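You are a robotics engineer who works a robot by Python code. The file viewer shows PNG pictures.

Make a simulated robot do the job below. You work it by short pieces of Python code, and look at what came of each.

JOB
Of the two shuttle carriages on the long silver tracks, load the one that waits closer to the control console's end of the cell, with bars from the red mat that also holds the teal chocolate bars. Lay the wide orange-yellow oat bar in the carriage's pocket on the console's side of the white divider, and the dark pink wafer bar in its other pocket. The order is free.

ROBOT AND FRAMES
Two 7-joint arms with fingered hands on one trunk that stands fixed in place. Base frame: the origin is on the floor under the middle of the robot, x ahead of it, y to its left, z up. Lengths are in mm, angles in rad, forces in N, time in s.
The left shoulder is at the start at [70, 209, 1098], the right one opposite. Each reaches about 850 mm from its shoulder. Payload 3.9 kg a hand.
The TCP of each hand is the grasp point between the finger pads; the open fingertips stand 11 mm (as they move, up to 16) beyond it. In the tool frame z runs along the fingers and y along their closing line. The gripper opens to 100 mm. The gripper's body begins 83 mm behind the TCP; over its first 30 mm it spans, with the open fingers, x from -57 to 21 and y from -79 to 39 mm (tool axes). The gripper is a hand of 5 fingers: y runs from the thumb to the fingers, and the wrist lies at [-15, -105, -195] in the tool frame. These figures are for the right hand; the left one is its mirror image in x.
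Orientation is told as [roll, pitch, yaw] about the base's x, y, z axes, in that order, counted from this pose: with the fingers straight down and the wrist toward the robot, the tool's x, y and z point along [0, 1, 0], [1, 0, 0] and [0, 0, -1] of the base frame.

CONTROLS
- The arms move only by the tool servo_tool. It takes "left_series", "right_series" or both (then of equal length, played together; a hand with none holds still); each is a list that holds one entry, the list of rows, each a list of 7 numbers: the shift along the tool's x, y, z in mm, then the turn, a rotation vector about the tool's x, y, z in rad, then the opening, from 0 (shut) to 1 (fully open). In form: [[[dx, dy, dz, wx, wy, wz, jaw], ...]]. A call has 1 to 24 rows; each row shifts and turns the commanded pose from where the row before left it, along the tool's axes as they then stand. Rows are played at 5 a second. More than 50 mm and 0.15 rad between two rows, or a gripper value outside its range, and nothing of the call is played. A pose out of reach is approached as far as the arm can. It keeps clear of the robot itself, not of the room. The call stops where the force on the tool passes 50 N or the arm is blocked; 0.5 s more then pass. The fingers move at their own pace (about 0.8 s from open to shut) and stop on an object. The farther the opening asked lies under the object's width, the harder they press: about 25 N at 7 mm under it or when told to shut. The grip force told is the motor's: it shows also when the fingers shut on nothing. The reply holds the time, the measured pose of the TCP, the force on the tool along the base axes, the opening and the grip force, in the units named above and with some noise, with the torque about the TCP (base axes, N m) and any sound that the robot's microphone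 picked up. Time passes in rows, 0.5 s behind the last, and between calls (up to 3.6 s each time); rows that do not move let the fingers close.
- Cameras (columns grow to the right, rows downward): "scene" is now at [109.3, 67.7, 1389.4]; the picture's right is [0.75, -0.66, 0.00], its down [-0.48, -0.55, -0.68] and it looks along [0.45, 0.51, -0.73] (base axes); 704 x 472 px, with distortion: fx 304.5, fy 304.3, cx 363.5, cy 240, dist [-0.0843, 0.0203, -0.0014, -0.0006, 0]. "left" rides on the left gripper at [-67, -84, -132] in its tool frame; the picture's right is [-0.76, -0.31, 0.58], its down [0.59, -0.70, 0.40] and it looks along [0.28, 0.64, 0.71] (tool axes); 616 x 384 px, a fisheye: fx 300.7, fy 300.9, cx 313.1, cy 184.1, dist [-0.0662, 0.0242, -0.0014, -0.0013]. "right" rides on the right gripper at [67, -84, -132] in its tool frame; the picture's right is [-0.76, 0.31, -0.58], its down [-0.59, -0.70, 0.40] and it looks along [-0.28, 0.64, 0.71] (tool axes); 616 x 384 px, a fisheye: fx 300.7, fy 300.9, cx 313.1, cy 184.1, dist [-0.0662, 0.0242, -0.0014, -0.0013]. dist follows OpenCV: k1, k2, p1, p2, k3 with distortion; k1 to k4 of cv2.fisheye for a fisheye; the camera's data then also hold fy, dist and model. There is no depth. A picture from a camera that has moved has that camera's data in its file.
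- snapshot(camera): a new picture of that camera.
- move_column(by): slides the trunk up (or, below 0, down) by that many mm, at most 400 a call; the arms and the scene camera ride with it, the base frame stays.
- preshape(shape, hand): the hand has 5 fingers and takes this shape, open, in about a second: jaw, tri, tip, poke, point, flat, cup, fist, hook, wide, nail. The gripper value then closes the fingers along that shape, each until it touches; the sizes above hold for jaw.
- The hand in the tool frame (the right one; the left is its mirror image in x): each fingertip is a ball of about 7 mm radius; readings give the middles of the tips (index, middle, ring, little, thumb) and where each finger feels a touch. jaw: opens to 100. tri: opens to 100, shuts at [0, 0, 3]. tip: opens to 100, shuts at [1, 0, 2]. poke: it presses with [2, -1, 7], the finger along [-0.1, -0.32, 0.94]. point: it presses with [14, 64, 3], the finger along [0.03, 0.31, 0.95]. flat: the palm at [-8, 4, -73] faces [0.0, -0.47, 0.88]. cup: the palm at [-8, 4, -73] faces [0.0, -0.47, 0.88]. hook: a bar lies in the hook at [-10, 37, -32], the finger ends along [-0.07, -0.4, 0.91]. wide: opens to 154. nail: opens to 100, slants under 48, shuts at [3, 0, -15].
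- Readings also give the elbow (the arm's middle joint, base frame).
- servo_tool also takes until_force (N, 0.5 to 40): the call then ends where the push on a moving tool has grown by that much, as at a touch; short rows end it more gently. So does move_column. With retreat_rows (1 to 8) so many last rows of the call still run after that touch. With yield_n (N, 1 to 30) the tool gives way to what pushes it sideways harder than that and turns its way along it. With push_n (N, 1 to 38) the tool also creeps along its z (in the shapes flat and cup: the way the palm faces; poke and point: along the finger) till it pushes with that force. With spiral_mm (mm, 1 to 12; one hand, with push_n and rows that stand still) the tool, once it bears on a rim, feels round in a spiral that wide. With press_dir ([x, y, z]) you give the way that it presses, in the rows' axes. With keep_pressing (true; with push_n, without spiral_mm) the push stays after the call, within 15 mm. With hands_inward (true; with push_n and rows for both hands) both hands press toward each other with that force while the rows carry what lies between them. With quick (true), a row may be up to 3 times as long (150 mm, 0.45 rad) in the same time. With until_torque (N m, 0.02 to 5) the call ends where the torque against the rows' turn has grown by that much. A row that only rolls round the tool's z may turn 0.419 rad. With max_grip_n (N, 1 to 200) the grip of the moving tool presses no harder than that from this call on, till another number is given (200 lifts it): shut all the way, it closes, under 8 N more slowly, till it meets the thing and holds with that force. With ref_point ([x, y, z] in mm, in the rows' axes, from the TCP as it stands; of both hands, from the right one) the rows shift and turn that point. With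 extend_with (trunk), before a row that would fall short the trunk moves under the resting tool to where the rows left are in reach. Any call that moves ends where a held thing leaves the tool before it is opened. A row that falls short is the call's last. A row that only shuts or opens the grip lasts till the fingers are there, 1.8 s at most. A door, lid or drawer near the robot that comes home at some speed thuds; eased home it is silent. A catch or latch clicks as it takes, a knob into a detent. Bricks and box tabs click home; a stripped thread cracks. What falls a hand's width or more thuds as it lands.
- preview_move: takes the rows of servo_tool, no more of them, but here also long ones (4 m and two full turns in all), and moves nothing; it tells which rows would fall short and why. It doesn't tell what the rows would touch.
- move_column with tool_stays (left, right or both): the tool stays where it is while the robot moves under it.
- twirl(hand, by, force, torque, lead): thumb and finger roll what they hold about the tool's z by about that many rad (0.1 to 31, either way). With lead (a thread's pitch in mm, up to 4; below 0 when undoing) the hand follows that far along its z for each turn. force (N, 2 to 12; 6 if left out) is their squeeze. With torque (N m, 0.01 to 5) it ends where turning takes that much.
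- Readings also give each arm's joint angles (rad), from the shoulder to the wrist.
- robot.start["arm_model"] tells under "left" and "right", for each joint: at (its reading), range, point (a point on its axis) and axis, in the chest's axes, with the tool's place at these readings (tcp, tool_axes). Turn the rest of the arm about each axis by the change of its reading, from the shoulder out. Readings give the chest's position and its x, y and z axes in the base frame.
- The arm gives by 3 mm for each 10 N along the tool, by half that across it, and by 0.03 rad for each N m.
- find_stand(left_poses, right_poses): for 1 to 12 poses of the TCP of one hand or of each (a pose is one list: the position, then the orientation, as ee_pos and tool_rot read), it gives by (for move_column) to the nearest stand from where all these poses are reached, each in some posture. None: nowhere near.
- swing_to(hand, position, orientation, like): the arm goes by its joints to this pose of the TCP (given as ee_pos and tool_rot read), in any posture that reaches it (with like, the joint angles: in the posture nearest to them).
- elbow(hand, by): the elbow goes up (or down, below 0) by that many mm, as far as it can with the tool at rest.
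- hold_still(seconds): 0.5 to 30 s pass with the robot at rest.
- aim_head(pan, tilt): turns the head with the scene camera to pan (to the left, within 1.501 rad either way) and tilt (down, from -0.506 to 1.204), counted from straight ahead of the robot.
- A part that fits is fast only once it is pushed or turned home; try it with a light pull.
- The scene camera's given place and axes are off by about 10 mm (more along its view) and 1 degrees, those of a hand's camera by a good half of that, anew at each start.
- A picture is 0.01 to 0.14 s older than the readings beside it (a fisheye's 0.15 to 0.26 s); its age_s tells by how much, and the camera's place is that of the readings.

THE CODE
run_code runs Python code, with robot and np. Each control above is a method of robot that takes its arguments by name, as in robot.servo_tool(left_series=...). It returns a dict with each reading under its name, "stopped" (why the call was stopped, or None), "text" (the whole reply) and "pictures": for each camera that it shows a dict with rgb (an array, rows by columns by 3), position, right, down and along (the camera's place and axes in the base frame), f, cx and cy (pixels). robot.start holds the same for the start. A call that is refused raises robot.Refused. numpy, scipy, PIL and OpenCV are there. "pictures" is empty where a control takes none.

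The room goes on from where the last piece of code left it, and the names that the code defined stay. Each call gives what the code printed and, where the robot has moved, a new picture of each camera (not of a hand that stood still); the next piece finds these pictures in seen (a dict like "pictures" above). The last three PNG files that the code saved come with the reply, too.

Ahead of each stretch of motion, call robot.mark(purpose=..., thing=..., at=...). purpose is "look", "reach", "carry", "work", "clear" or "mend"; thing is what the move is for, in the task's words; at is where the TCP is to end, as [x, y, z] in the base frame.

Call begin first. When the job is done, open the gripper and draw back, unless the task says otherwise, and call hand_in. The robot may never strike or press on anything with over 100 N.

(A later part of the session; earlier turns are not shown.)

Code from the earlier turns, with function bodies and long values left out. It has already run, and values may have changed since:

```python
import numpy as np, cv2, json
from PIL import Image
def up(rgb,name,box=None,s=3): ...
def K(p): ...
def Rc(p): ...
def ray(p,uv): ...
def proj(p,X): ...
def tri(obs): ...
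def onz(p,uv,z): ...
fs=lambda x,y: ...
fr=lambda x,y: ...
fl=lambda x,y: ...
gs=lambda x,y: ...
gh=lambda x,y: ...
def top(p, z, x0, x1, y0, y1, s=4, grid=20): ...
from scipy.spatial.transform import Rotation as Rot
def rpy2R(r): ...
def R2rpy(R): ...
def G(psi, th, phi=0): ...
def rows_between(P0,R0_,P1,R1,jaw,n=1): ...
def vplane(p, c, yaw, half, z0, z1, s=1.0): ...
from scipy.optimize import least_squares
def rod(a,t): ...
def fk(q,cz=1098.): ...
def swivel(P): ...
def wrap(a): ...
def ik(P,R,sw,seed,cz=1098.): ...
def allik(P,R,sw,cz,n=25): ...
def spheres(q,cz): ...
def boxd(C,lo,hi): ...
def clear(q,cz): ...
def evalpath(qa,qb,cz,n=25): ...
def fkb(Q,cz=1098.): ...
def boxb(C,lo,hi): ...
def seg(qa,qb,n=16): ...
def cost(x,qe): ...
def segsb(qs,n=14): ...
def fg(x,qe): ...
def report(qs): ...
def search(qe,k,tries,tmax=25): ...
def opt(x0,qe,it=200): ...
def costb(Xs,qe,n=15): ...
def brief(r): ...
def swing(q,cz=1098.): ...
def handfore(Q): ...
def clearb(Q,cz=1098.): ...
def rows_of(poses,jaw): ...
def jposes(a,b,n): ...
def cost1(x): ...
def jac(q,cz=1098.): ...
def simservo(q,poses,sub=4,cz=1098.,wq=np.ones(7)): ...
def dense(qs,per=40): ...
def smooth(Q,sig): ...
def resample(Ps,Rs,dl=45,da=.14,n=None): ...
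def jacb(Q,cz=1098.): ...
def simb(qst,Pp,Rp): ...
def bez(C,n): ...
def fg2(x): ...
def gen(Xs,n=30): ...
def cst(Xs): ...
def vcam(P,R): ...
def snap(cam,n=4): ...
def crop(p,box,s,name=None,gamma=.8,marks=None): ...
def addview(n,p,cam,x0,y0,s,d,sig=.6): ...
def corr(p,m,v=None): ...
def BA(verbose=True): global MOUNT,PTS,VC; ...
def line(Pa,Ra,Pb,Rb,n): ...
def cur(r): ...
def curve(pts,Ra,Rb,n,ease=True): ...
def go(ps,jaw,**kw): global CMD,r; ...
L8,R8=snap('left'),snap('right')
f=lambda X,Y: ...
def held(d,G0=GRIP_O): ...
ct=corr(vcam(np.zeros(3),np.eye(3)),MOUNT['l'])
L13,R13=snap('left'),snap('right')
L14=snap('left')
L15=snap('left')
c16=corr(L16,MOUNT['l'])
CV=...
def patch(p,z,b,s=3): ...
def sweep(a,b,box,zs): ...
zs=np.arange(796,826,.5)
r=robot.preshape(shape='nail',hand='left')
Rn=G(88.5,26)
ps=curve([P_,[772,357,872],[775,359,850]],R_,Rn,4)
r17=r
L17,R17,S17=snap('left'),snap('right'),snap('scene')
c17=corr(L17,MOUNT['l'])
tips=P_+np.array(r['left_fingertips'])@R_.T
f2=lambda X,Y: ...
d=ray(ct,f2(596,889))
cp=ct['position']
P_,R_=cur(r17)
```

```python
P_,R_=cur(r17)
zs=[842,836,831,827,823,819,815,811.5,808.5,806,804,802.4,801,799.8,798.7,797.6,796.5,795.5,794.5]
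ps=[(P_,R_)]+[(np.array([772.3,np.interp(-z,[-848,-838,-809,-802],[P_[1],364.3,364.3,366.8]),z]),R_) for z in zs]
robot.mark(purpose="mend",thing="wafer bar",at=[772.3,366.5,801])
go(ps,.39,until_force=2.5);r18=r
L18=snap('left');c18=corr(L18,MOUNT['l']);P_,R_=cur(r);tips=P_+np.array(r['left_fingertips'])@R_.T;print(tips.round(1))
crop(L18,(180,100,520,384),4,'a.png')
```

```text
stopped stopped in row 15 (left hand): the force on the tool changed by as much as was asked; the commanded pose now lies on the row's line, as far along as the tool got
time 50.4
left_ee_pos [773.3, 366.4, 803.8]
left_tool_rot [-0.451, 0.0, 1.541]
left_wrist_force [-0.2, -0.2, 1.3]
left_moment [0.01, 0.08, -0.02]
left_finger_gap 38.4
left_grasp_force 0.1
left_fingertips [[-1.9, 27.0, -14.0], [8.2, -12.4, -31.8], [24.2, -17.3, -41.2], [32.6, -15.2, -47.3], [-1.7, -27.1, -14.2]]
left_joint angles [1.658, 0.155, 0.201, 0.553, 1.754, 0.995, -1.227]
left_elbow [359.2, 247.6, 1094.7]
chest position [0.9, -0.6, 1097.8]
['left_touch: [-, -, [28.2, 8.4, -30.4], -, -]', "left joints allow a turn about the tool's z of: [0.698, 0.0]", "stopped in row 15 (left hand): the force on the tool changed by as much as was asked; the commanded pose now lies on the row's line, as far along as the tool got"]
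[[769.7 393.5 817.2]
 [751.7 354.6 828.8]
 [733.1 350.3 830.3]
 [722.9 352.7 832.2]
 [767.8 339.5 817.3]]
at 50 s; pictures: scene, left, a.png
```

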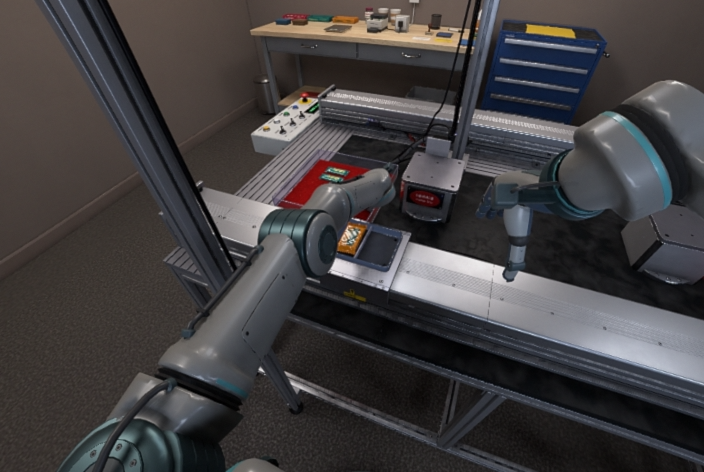

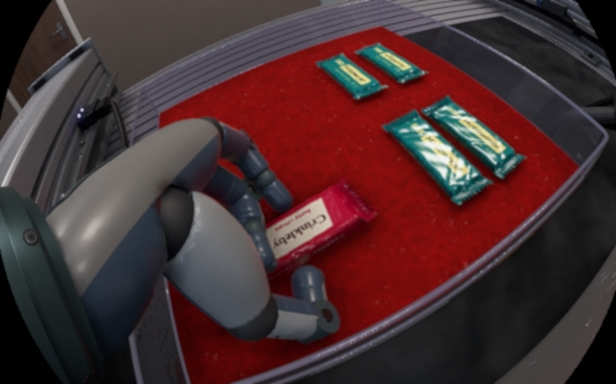

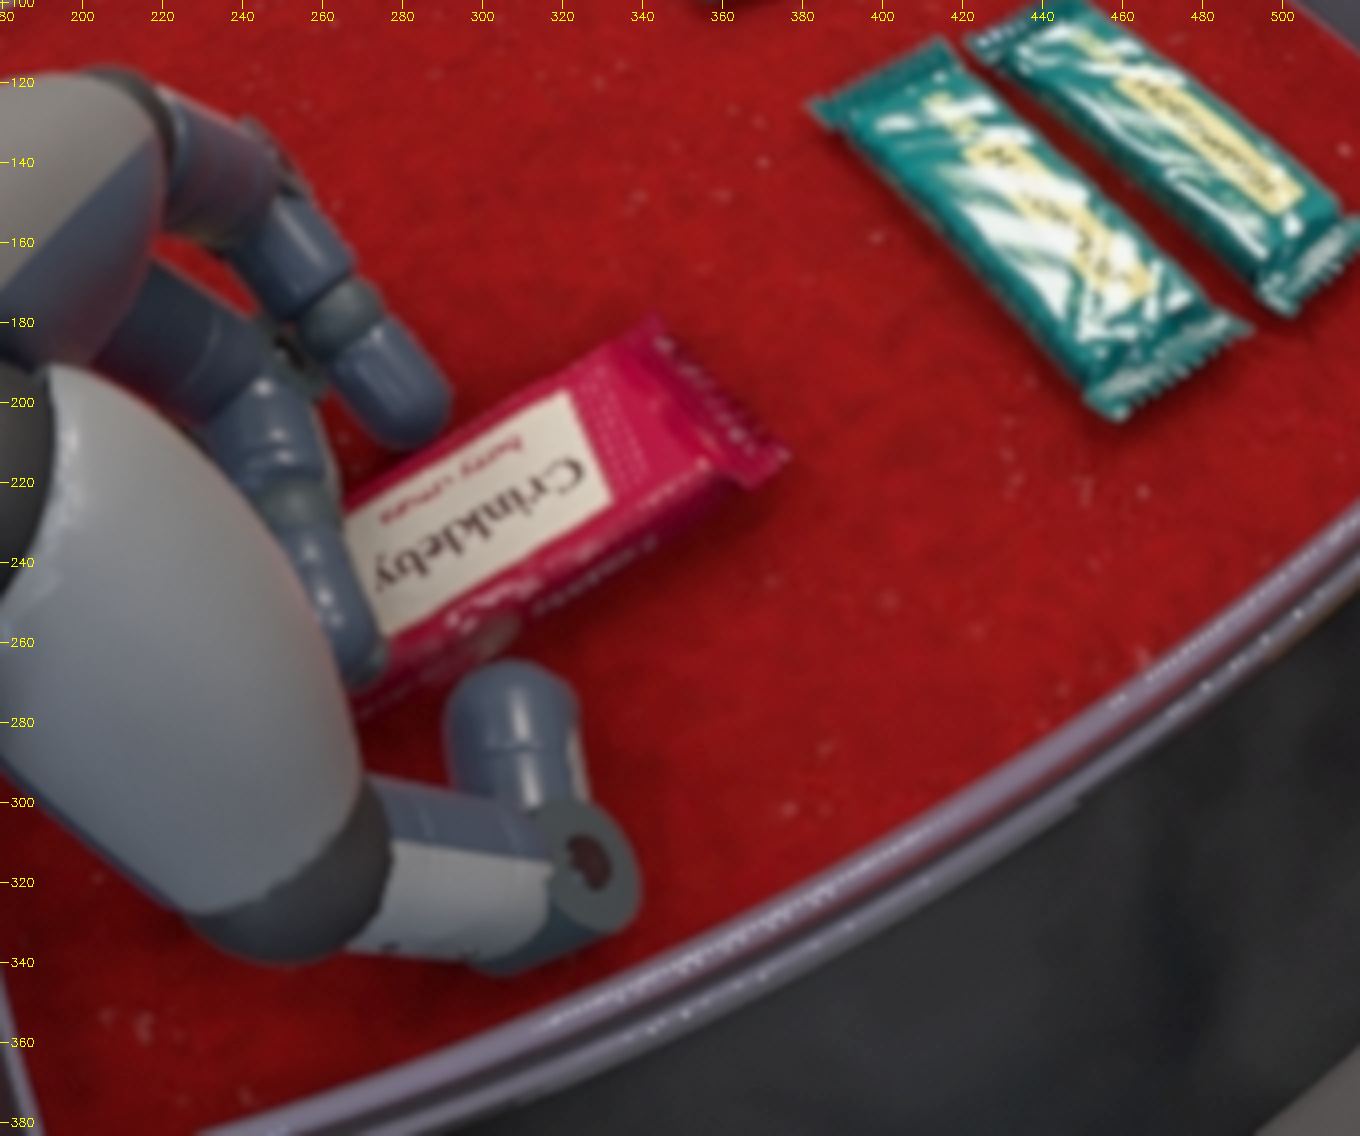

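```python
R18,S18=snap('right'),snap('scene')
Image.fromarray(np.hstack([top(c18,z,700,830,300,420,5.5,10*2) for z in (815.5,809.5)])).save('a.png')
cr=corr(R18,MOUNT['r']);tch=P_+R_@np.array([28.2,8.4,-30.4]);print(tch)
crop(R18,(170,10,270,95),12,'b.png',marks=proj(cr,np.vstack([tips,tch])))
f2=lambda X,Y:(180+X/4-.5,100+Y/4-.5)
for n,cc,uvs in (('L18',c18,((566,389),(613,498),(385,639))),('L17',c17,((620,580),(648,684),(440,779),(432,662)))):
    q=np.array([onz(cc,f2(*uv),815.5) for uv in uvs]);print(n,q.round(1).tolist(),np.linalg.norm(q[0]-q[1]).round(1),np.linalg.norm(q[1]-q[2]).round(1),np.degrees(np.arctan2(*(q[1]-q[2])[[1,0]])).round(1))
```

```text
[734.93675062 375.94715255 818.86894074]
L18 [[792.2, 383.1, 815.5], [791.3, 363.5, 815.5], [757.0, 356.7, 815.5]] 19.7 35.0 11.1
L17 [[791.0, 368.2, 815.5], [788.1, 348.4, 815.5], [751.3, 346.3, 815.5], [756.5, 367.0, 815.5]] 20.0 36.8 3.3
at 50 s; pictures: a.png, b.png
```

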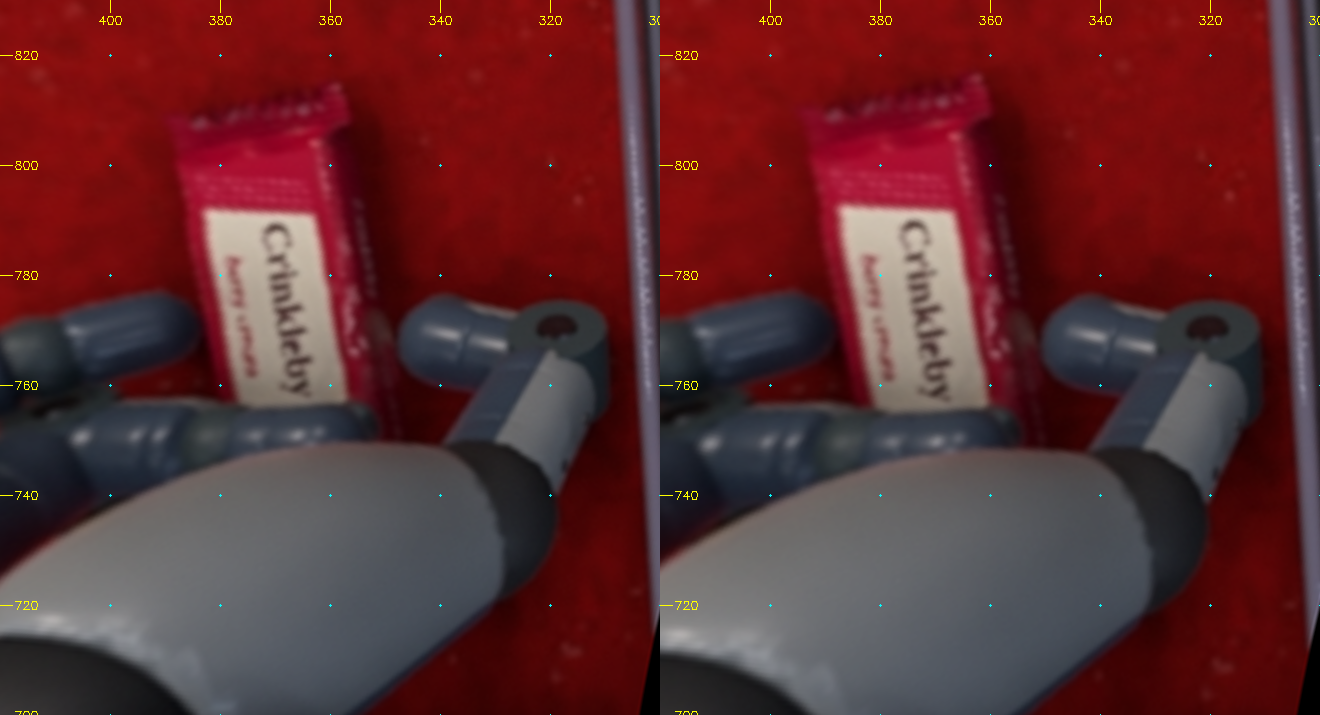

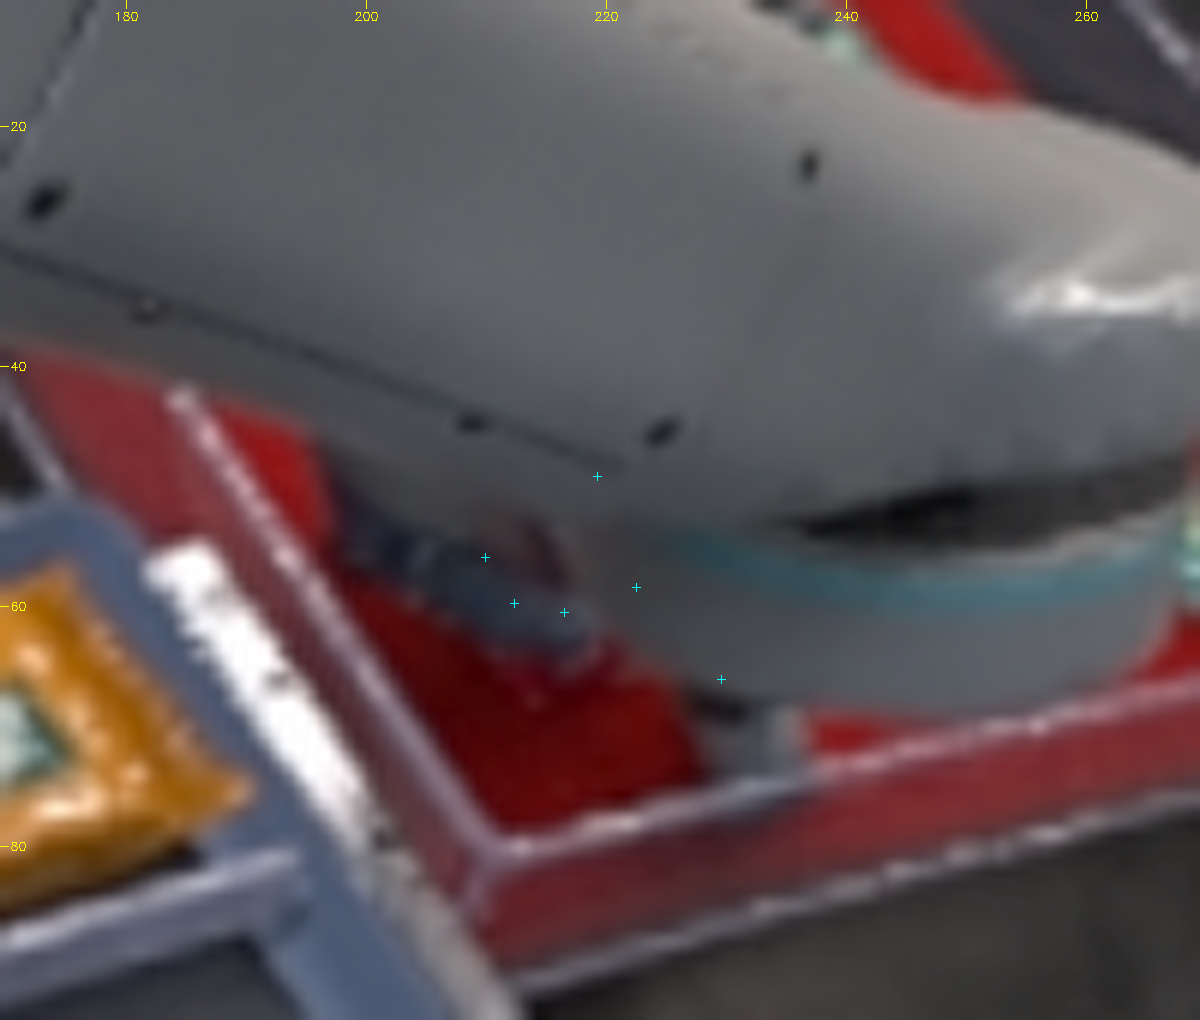

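```python
P_,R_=cur(r18)
robot.mark(purpose="mend",thing="wafer bar",at=[772.5,368,803])
Pn=P_+[-1,1.6,-1.0]
go([(P_,R_),(Pn,R_),(Pn,R_),(Pn,R_)],[.36,0.,0.],max_grip_n=6);r19=r
L19=snap('left');c19=corr(L19,MOUNT['l']);P_,R_=cur(r);tips=P_+np.array(r['left_fingertips'])@R_.T;print(tips.round(1))
crop(L19,(180,100,520,384),4,'a.png')
q=r['text'];print([l for l in q.split('\n') if 'touch' in l or 'mean' in l])
```

```text
stopped None
time 51.9
left_ee_pos [772.1, 368.4, 802.7]
left_tool_rot [-0.453, -0.002, 1.543]
left_wrist_force [-1.1, -0.2, 0.6]
left_moment [0.02, -0.04, 0.0]
left_finger_gap 25.7
left_grasp_force 6.1
left_fingertips [[-2.6, 19.7, -13.8], [8.5, -16.8, -45.6], [22.4, -20.0, -53.7], [31.4, -18.5, -62.4], [-1.6, -21.0, -14.9]]
left_joint angles [1.667, 0.159, 0.199, 0.571, 1.751, 0.986, -1.213]
left_elbow [358.7, 249.0, 1098.1]
chest position [0.9, -0.5, 1097.9]
['left_mean force: [-0.18, -0.25, 0.9]', 'left_touch: [[-2.9, 14.8, -14.0], -, -, -, [-0.4, -14.2, -11.9]]', "left joints allow a turn about the tool's z of: [0.698, 0.0]"]
[[768.9 388.2 816.3]
 [744.  352.3 839.9]
 [727.9 349.5 841.1]
 [716.1 351.4 845. ]
 [766.4 347.5 816.8]]
['left_mean force: [-0.18, -0.25, 0.9]', 'left_touch: [[-2.9, 14.8, -14.0], -, -, -, [-0.4, -14.2, -11.9]]', 'right_mean force: [-0.18, 0.32, 0.08]']
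at 52 s; pictures: scene, left, a.png
```

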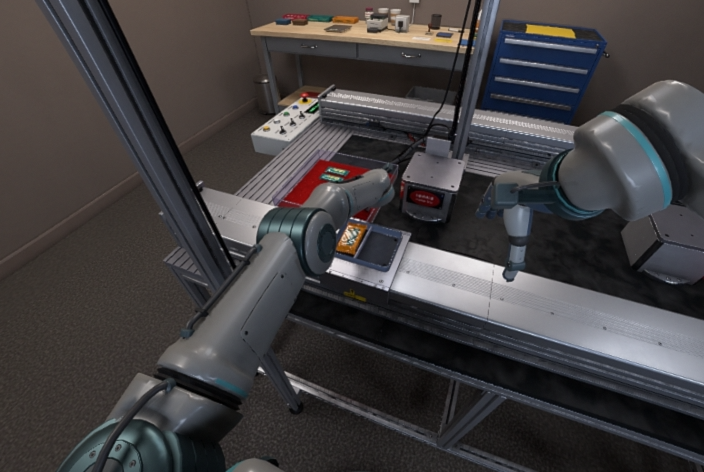

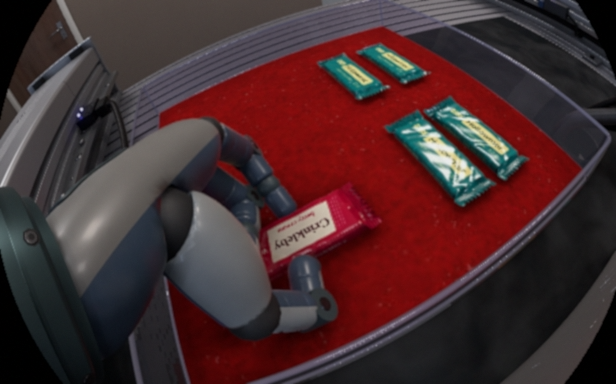

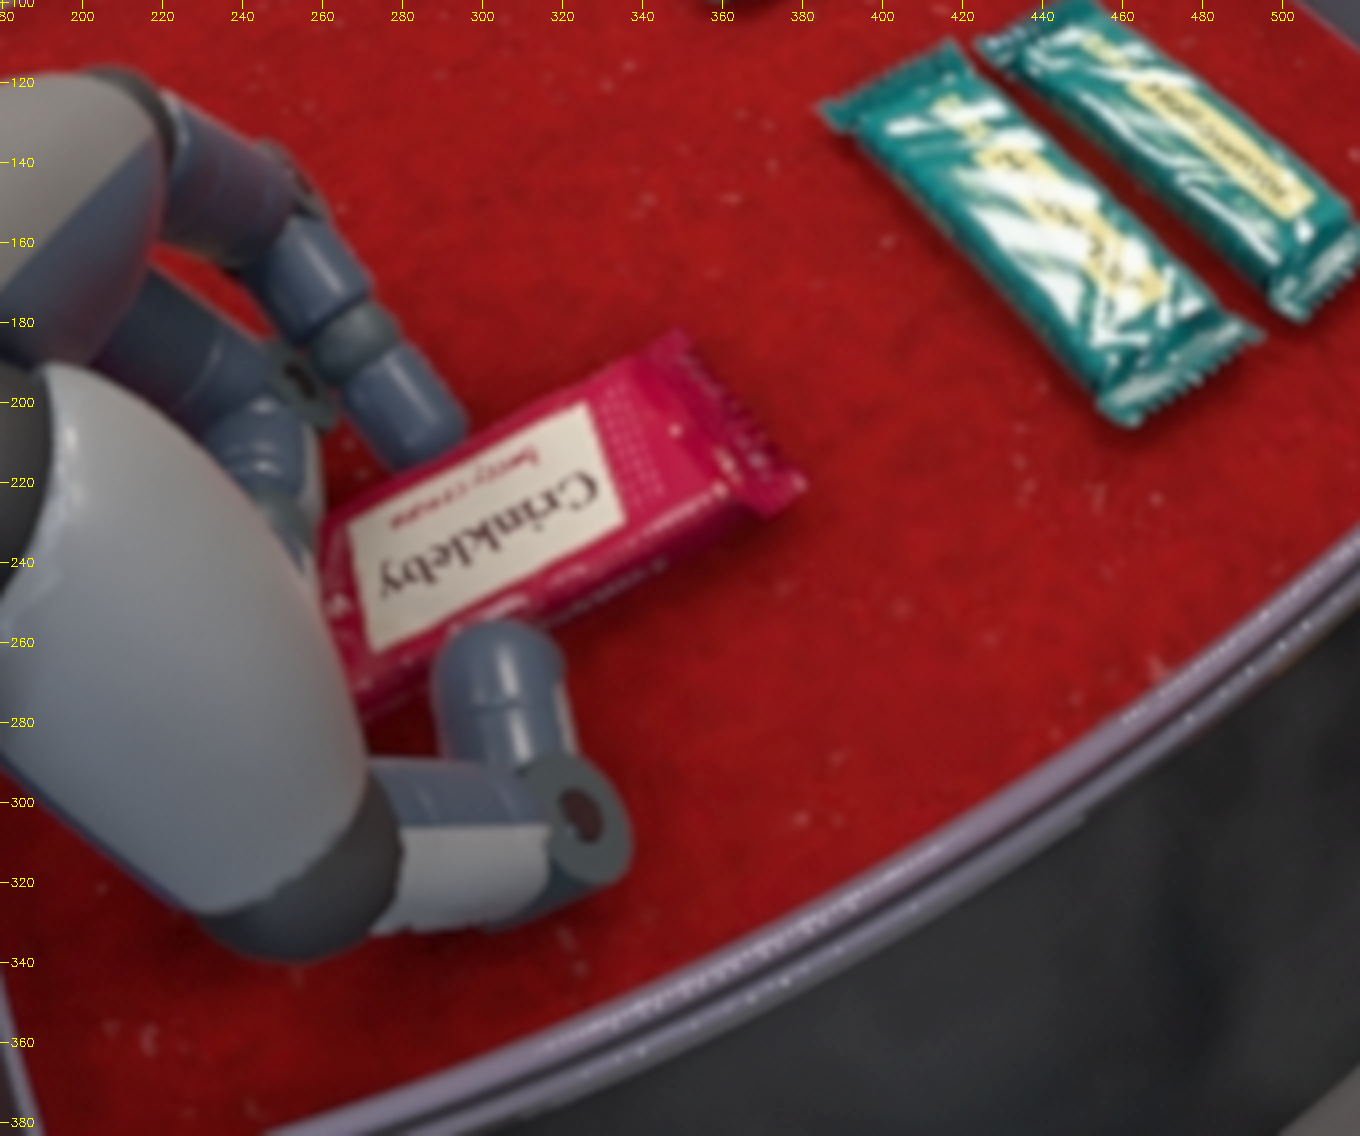

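```python
P_,R_=cur(r19)
robot.mark(purpose="mend",thing="wafer bar",at=[772,368.4,799])
dn=(R_.T@np.array([0,0,-1.])).tolist()
r=robot.servo_tool(left_series=[[[0,0,0,0,0,0,0.]]*7],max_grip_n=1.2,push_n=4.5,press_dir=dn);brief(r);r20=r
P_,R_=cur(r);print((P_+np.array(r['left_fingertips'])@R_.T).round(1))
L20=snap('left');crop(L20,(180,100,520,384),4,'a.png')
```

```text
stopped None
time 53.8
left_ee_pos [771.4, 368.6, 800.1]
left_tool_rot [-0.45, -0.005, 1.541]
left_wrist_force [-0.3, 0.1, 4.8]
left_moment [0.02, 0.16, 0.04]
left_finger_gap 26.5
left_grasp_force 1.3
left_fingertips [[-1.6, 21.8, -14.2], [8.3, -14.6, -37.3], [22.9, -18.0, -44.5], [33.2, -17.0, -52.1], [-1.6, -21.0, -14.9]]
left_joint angles [1.656, 0.159, 0.201, 0.562, 1.749, 0.988, -1.218]
left_elbow [358.7, 247.7, 1093.4]
chest position [-1.2, -0.2, 1098.0]
['left_mean force: [0.1, 0.51, 3.38]', 'left_touch: [[-2.6, 15.8, -14.8], [12.9, 8.0, -26.3], [29.0, 9.5, -30.9], -, [-0.9, -15.2, -14.8]]', "left joints allow a turn about the tool's z of: [0.698, 0.0]"]
[[767.3 390.5 813.7]
 [747.3 354.6 830. ]
 [730.9 351.6 830.1]
 [718.4 353.  832.5]
 [765.7 347.7 814.1]]
at 54 s; pictures: scene, a.png
```

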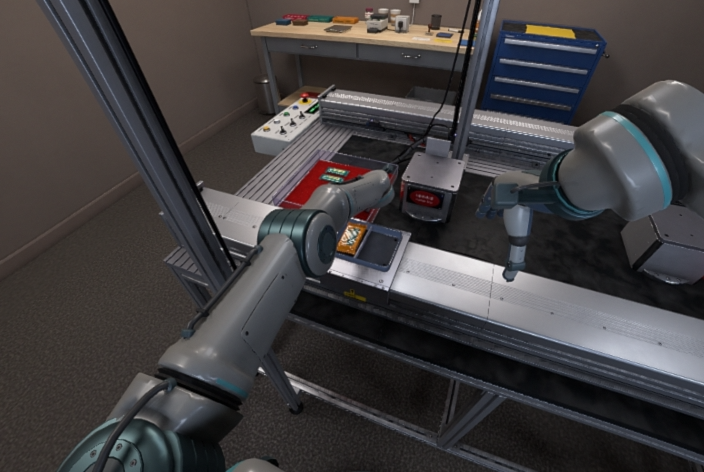

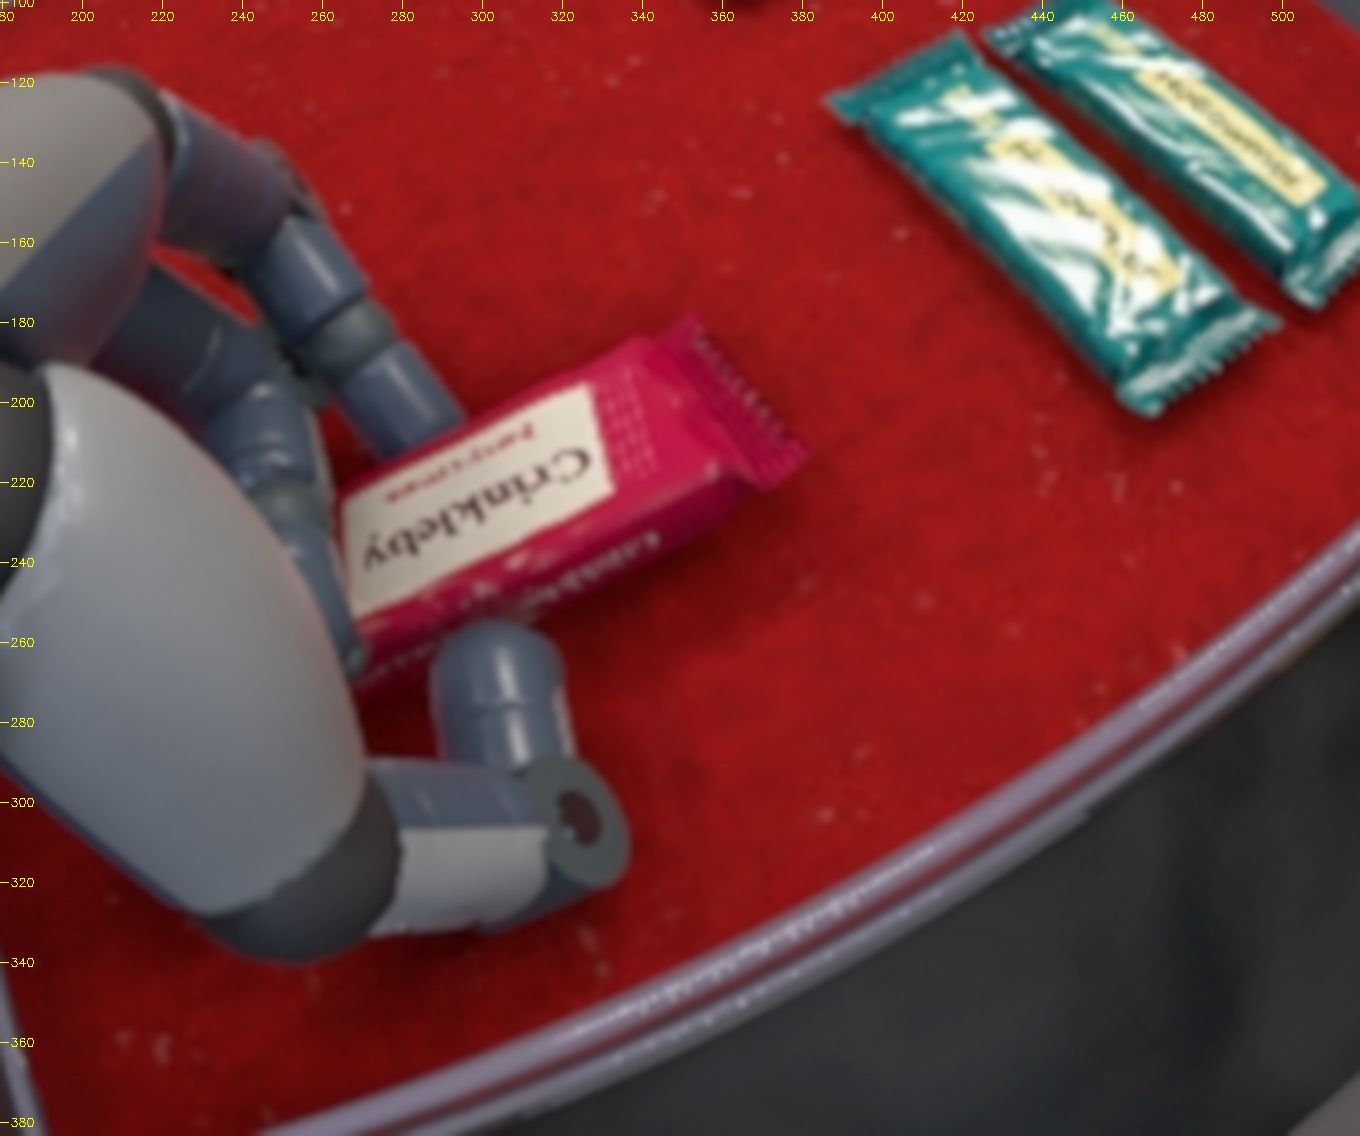

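```python
P_,R_=cur(r20)
robot.mark(purpose="mend",thing="wafer bar",at=[771,369,826])
dz=[.3,1,1.8,2.6,4.5,8,13,20,28]
go([(P_,R_)]+[(P_+[0,0,z],R_) for z in dz],0.,max_grip_n=6);r21=r
P_,R_=cur(r);print((P_+np.array(r['left_fingertips'])@R_.T).round(1))
L21,R21=snap('left'),snap('right');crop(L21,(180,100,520,384),4,'a.png');crop(R21,(170,10,270,95),12,'b.png')
```

```text
stopped None
time 56.0
left_ee_pos [771.0, 368.3, 827.3]
left_tool_rot [-0.451, -0.003, 1.541]
left_wrist_force [-0.4, -0.6, 0.4]
left_moment [-0.03, 0.03, -0.02]
left_finger_gap 25.0
left_grasp_force 6.2
left_fingertips [[-2.7, 19.2, -13.9], [8.5, -15.8, -48.4], [23.2, -19.0, -54.9], [31.9, -16.4, -61.3], [-3.2, -19.8, -14.8]]
left_joint angles [1.752, 0.171, 0.197, 0.658, 1.733, 0.997, -1.208]
left_elbow [355.6, 251.0, 1119.6]
chest position [0.2, -0.3, 1097.4]
['left_touch: [[-2.7, 14.8, -15.3], -, -, -, [-1.6, -15.0, -14.6]]', "left joints allow a turn about the tool's z of: [0.698, -0.175]"]
[[767.9 387.6 841. ]
 [741.8 353.2 867.1]
 [725.6 350.5 866.5]
 [715.1 353.4 868.5]
 [766.8 348.6 842. ]]
at 56 s; pictures: scene, left, a.png, b.png
```

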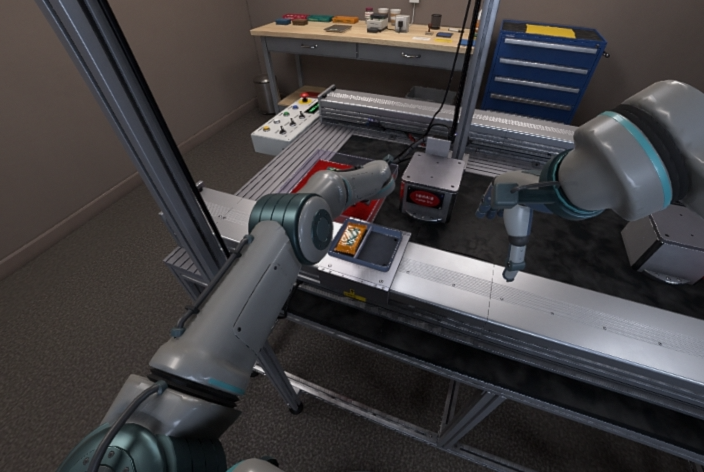

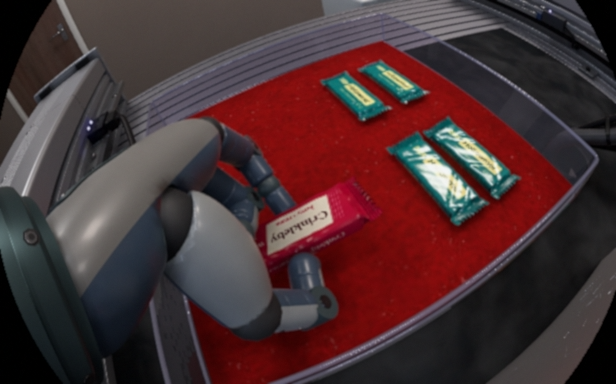

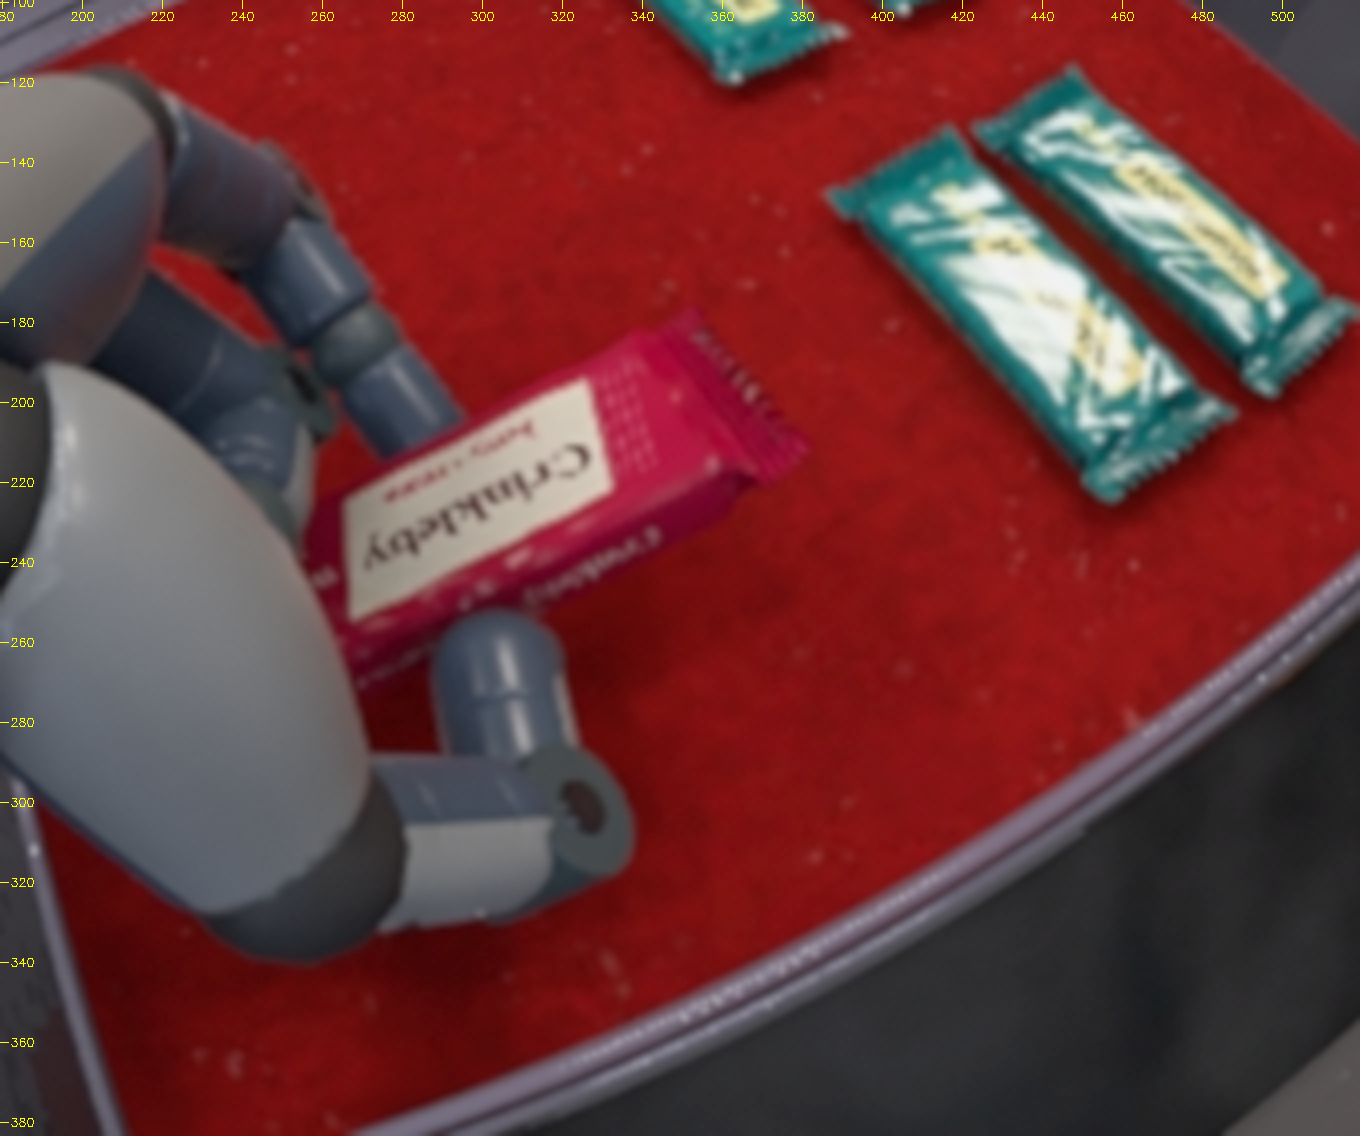

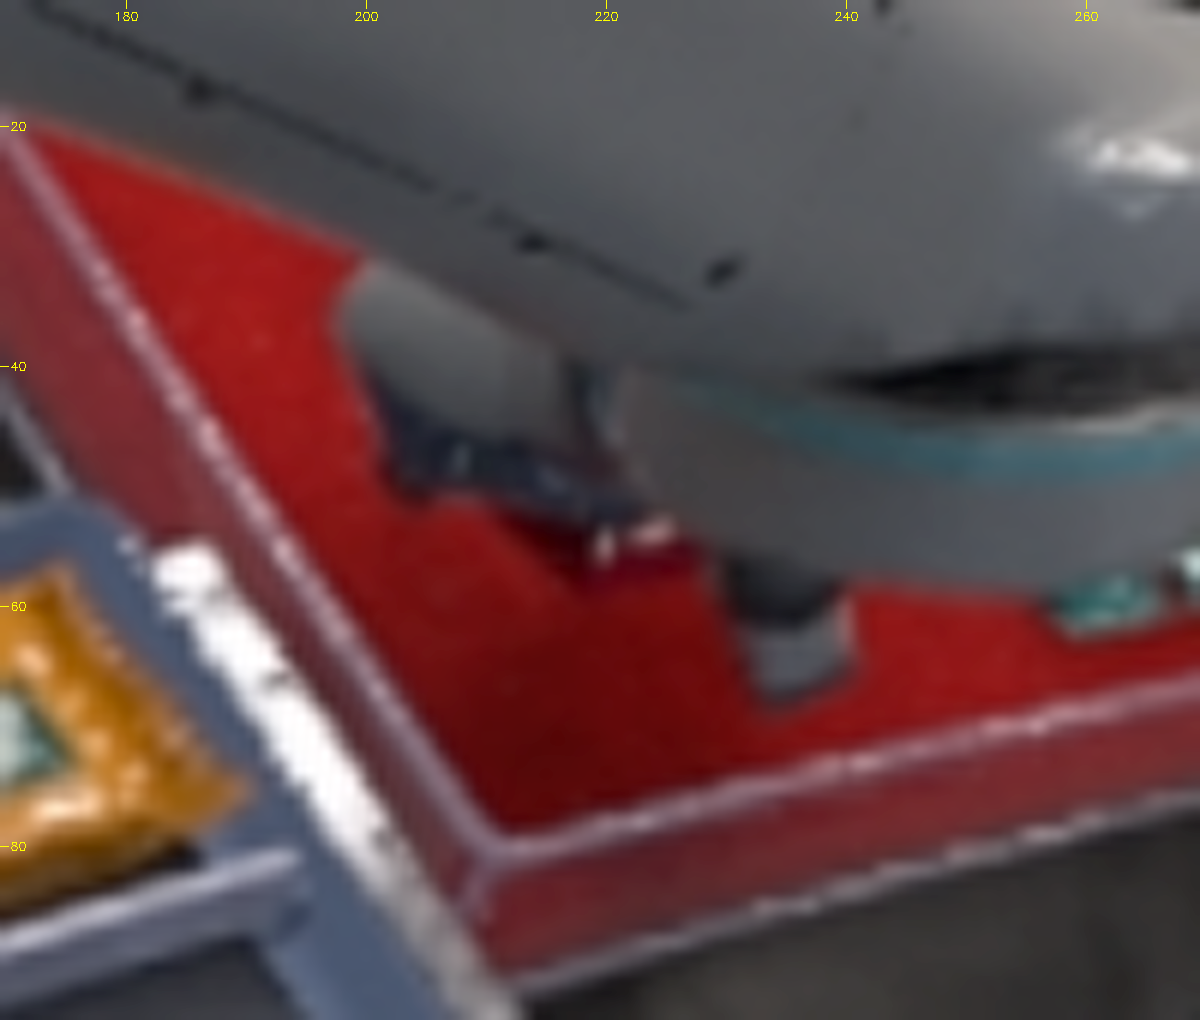

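```python
c14=CV['L14'];c21=corr(L21,MOUNT['l'])
src=np.array([onz(c14,f(*uv),z) for uv,z in (((489,470),815.5),((510,585),815.5),((253,552),815.5),((259,686),815.5),((588,402),811),((684,576),811))])
print(src.round(1))
yaw0=np.radians(3.6);B0=Rot.from_euler('z',yaw0).as_matrix();ctrb=np.array([769.0,353.6,809.5]);loc=(src-ctrb)@B0;print(loc.round(1))
def barpose(cam,uvs,x0):
    uv=np.array([f2(*a) for a in uvs]);w=np.array([1,1,1,1,.4,.4])[:len(uv),None]
    s=least_squares(lambda x:((proj(cam,x[:3]+loc[:len(uv)]@Rot.from_euler('xyz',x[3:],degrees=True).as_matrix().T)-uv)*w).ravel(),x0);return s.x,np.abs(s.fun).max()
x19,e=barpose(c19,((586,403),(626,521),(348,519),(371,652),(680,328),(807,484)),[769,368,810,0,0,10]);print('L19',x19.round(1),e)
x21,e=barpose(c21,((586,378),(613,486),(341,496),(351,620),(694,311),(811,450)),[769,368,838,0,0,10]);print('L21',x21.round(1),e)
P_,R_=cur(r21);qn=np.array(r21['left_joint angles'])
Bt=R_.T@(x21[:3]-P_);BR=R_.T@Rot.from_euler('xyz',x21[3:],degrees=True).as_matrix();print(Bt.round(1))
```

```text
[[792.5 364.4 815.5]
 [789.5 345.4 815.5]
 [756.1 363.7 815.5]
 [752.4 342.5 815.5]
 [811.2 373.  811. ]
 [813.2 339.5 811. ]]
[[ 24.2   9.3   6. ]
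 [ 19.9  -9.5   6. ]
 [-12.2  10.9   6. ]
 [-17.3 -10.    6. ]
 [ 43.3  16.7   1.5]
 [ 43.2 -16.8   1.5]]
L19 [ 7.692e+02  3.681e+02  8.091e+02  4.000e-01 -1.000e-01  6.300e+00] 0.82354253783177
L21 [769.4 369.6 838.5  -9.   -3.    3.9] 0.6298495328023819
[ -3.4   1.3 -10.8]
at 56 s; pictures: none, as the robot has not moved
```

```python
off=x21[:3]-P_;Pt=np.array([538.3-off[0],202.-off[1],945.]);print(Pt)
ps=curve([P_,P_+[0,0,115],[735,345,995],[550,210,1010],Pt],R_,R_,17)
Qs,er=simservo(qn,ps);c,p,P=clearb(Qs);print(c.min(0).round(),p.round().tolist())
pv=robot.preview_move(left_series=[rows_of(ps+[(Pt-[0,0,25],R_)],0)])['text'].split('\n')[0];print(pv)
if pv.startswith('every'):
    robot.mark(purpose="carry",thing="wafer bar",at=[540,201,926])
    go(ps,0.);r22=r
    L22=snap('left');crop(L22,(180,100,520,384),4,'a.png')
    c22=corr(L22,MOUNT['l']);print(((proj(c22,[PTS['sFR'],PTS['divF'],PTS['divN'],PTS['sNR']])+.5-[180,100])*4).round())
    Image.fromarray(np.hstack([top(c22,z,470,610,140,300,4,20) for z in (920,932.5)])).save('b.png')
```

```text
[539.91894013 200.69313931 945.        ]
[ 84.  71.  97.  -6.  23. 234. 276. 106.] [[773.0, 367.0, 828.0], [771.0, 368.0, 842.0], [770.0, 367.0, 860.0], [767.0, 365.0, 879.0], [761.0, 362.0, 899.0], [753.0, 356.0, 919.0], [740.0, 347.0, 938.0], [722.0, 334.0, 954.0], [700.0, 318.0, 967.0], [675.0, 300.0, 976.0], [648.0, 280.0, 982.0], [621.0, 261.0, 984.0], [596.0, 243.0, 982.0], [575.0, 227.0, 977.0], [559.0, 215.0, 970.0], [548.0, 207.0, 962.0], [542.0, 203.0, 953.0], [540.0, 201.0, 945.0]]
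every row is in reach
stopped None
time 59.8
left_ee_pos [538.9, 201.2, 941.9]
left_tool_rot [-0.452, -0.003, 1.543]
left_wrist_force [0.7, 0.0, 0.1]
left_moment [0.03, 0.01, -0.04]
left_finger_gap 25.0
left_grasp_force 6.5
left_fingertips [[-2.7, 19.2, -13.9], [8.5, -15.8, -48.4], [23.2, -19.0, -54.9], [31.9, -16.4, -61.3], [-3.2, -19.8, -14.8]]
left_joint angles [2.712, -0.021, 0.316, 2.026, 1.63, 1.084, -0.553]
left_elbow [218.1, 194.3, 1344.7]
chest position [0.5, -0.3, 1097.7]
['left_touch: [[-3.3, 15.3, -15.1], -, -, -, [-1.7, -14.8, -14.7]]', "left joints allow a turn about the tool's z of: [2.269, -4.189]"]
[[822. 669.]
 [699. 320.]
 [156. 571.]
 [356. 890.]]
at 60 s; pictures: scene, left, a.png, b.png
```

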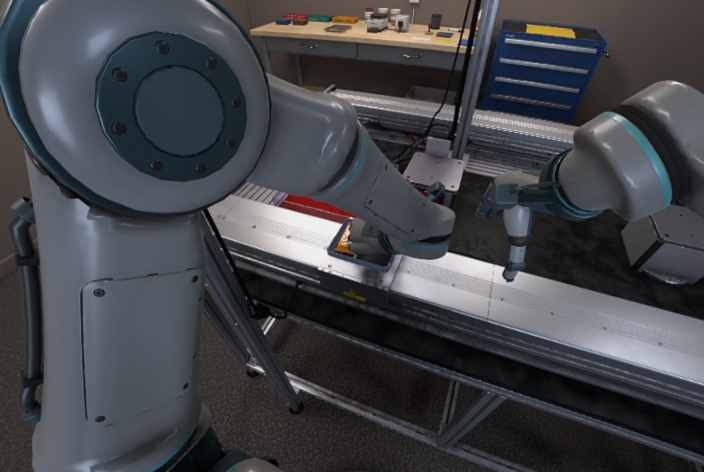

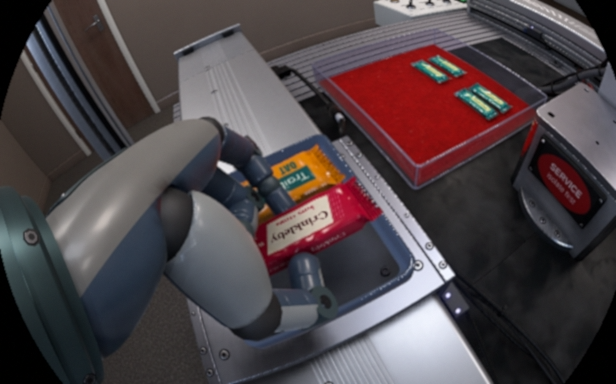

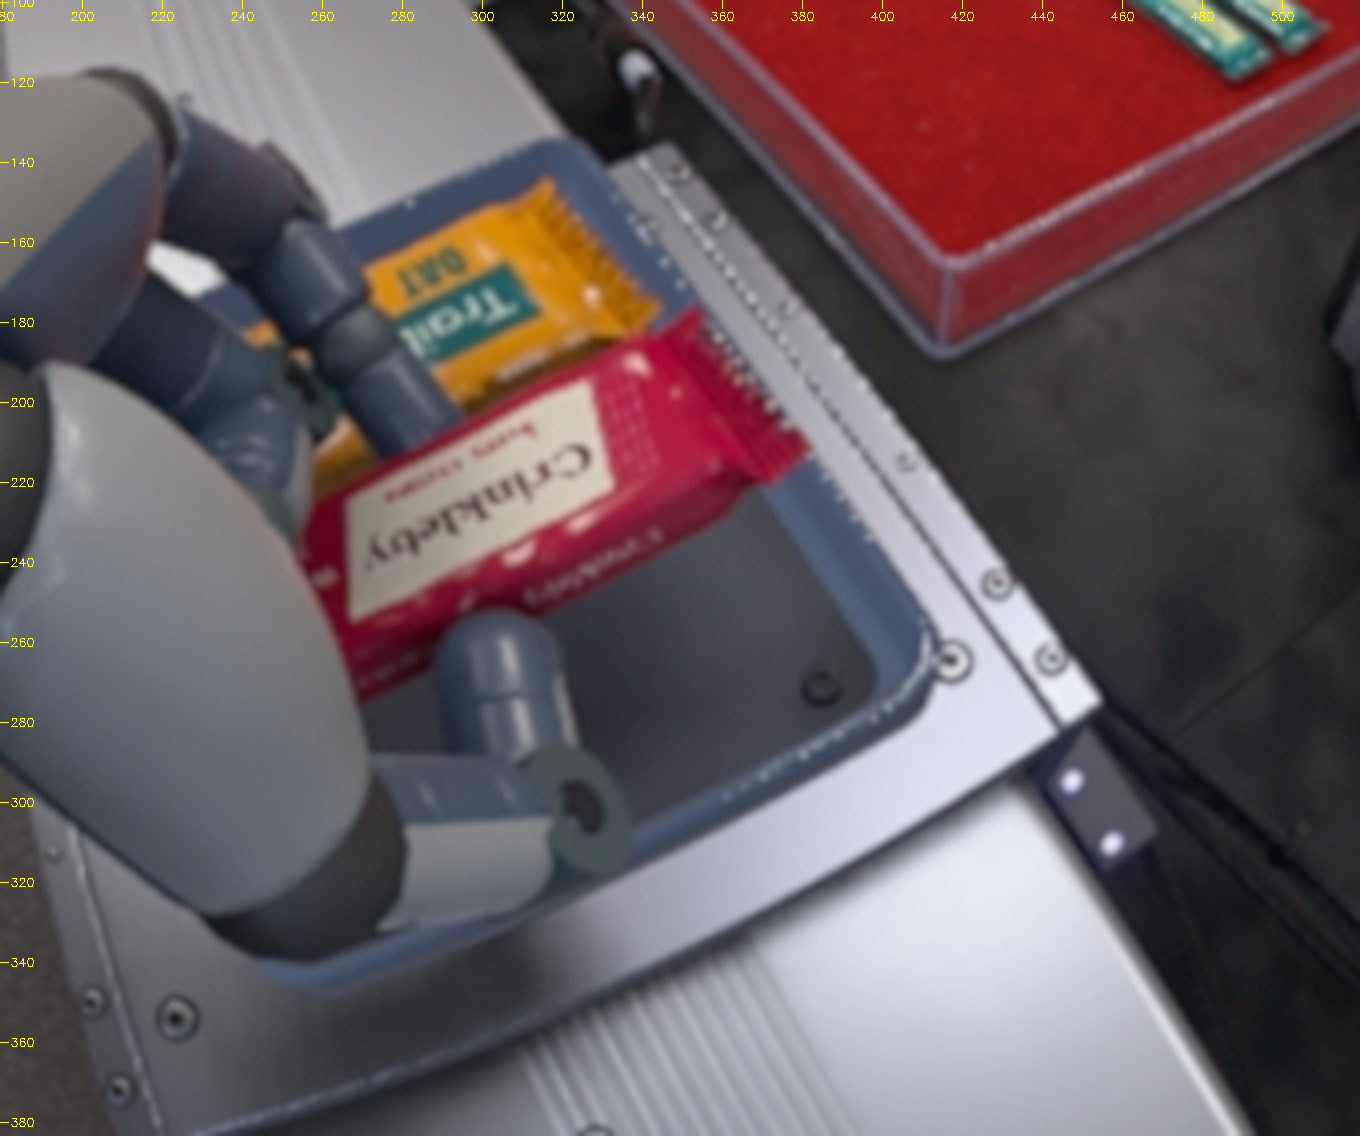

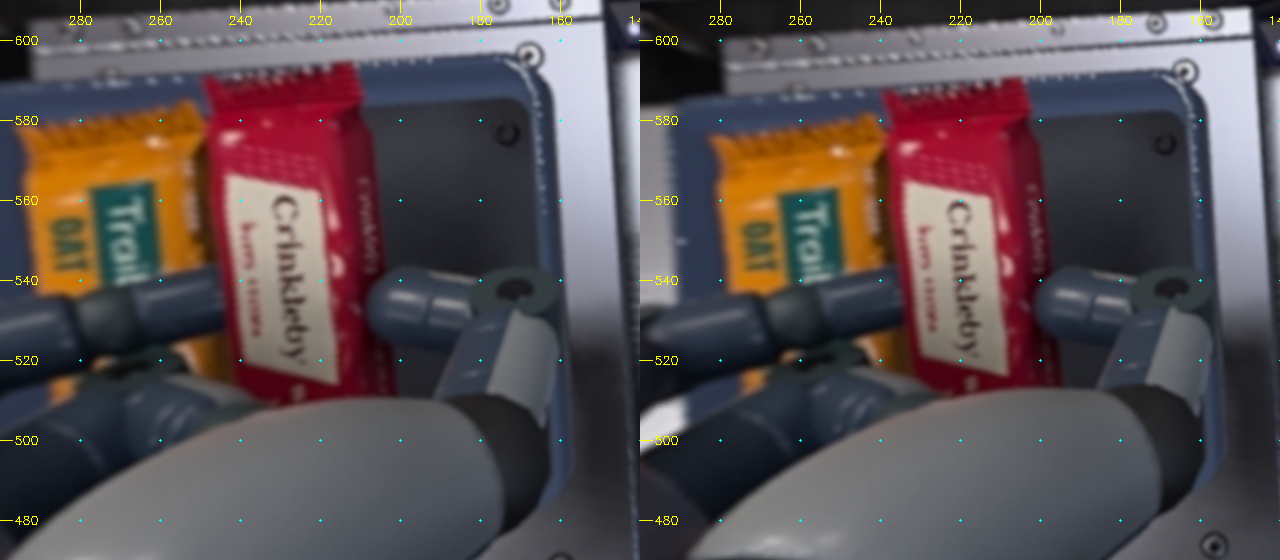

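```python
P_,R_=cur(r22);tgt=np.array([539.0,199.5])
zs=[937.5,933.5,930.5,928.3,926.5,925,923.6,922.2,920.8,919.4,918,916.6,915.2,917.2]
ps=[(P_,R_)]+[(np.r_[tgt+(P_[:2]-tgt)*max(0,1-(i+1)/2),z],R_) for i,z in enumerate(zs)]
robot.mark(purpose="carry",thing="wafer bar",at=[539,199.5,925])
go(ps,0.,until_force=2.0,retreat_rows=1);r23=r
L23=snap('left');crop(L23,(180,100,520,384),4,'a.png');c23=corr(L23,MOUNT['l'])
Image.fromarray(np.hstack([top(c23,z,470,610,140,300,4,20) for z in (920,937)])).save('b.png')
```

```text
stopped None
time 62.2
left_ee_pos [538.5, 198.2, 929.4]
left_tool_rot [-0.451, -0.001, 1.542]
left_wrist_force [0.1, 0.2, -0.8]
left_moment [-0.01, 0.03, -0.01]
left_finger_gap 25.0
left_grasp_force 5.9
left_fingertips [[-2.7, 19.2, -13.9], [8.5, -15.8, -48.4], [23.2, -19.0, -54.9], [31.9, -16.4, -61.3], [-3.2, -19.8, -14.8]]
left_joint angles [2.683, -0.047, 0.307, 2.019, 1.632, 1.056, -0.517]
left_elbow [224.3, 186.2, 1340.4]
chest position [0.3, -0.3, 1097.4]
['left_touch: [[-3.1, 15.4, -14.8], -, -, -, [-1.5, -15.6, -14.9]]', "left joints allow a turn about the tool's z of: [2.443, -4.189]", 'a touch in row 7; it went on from row 14']
at 62 s; pictures: scene, left, a.png, b.png
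```

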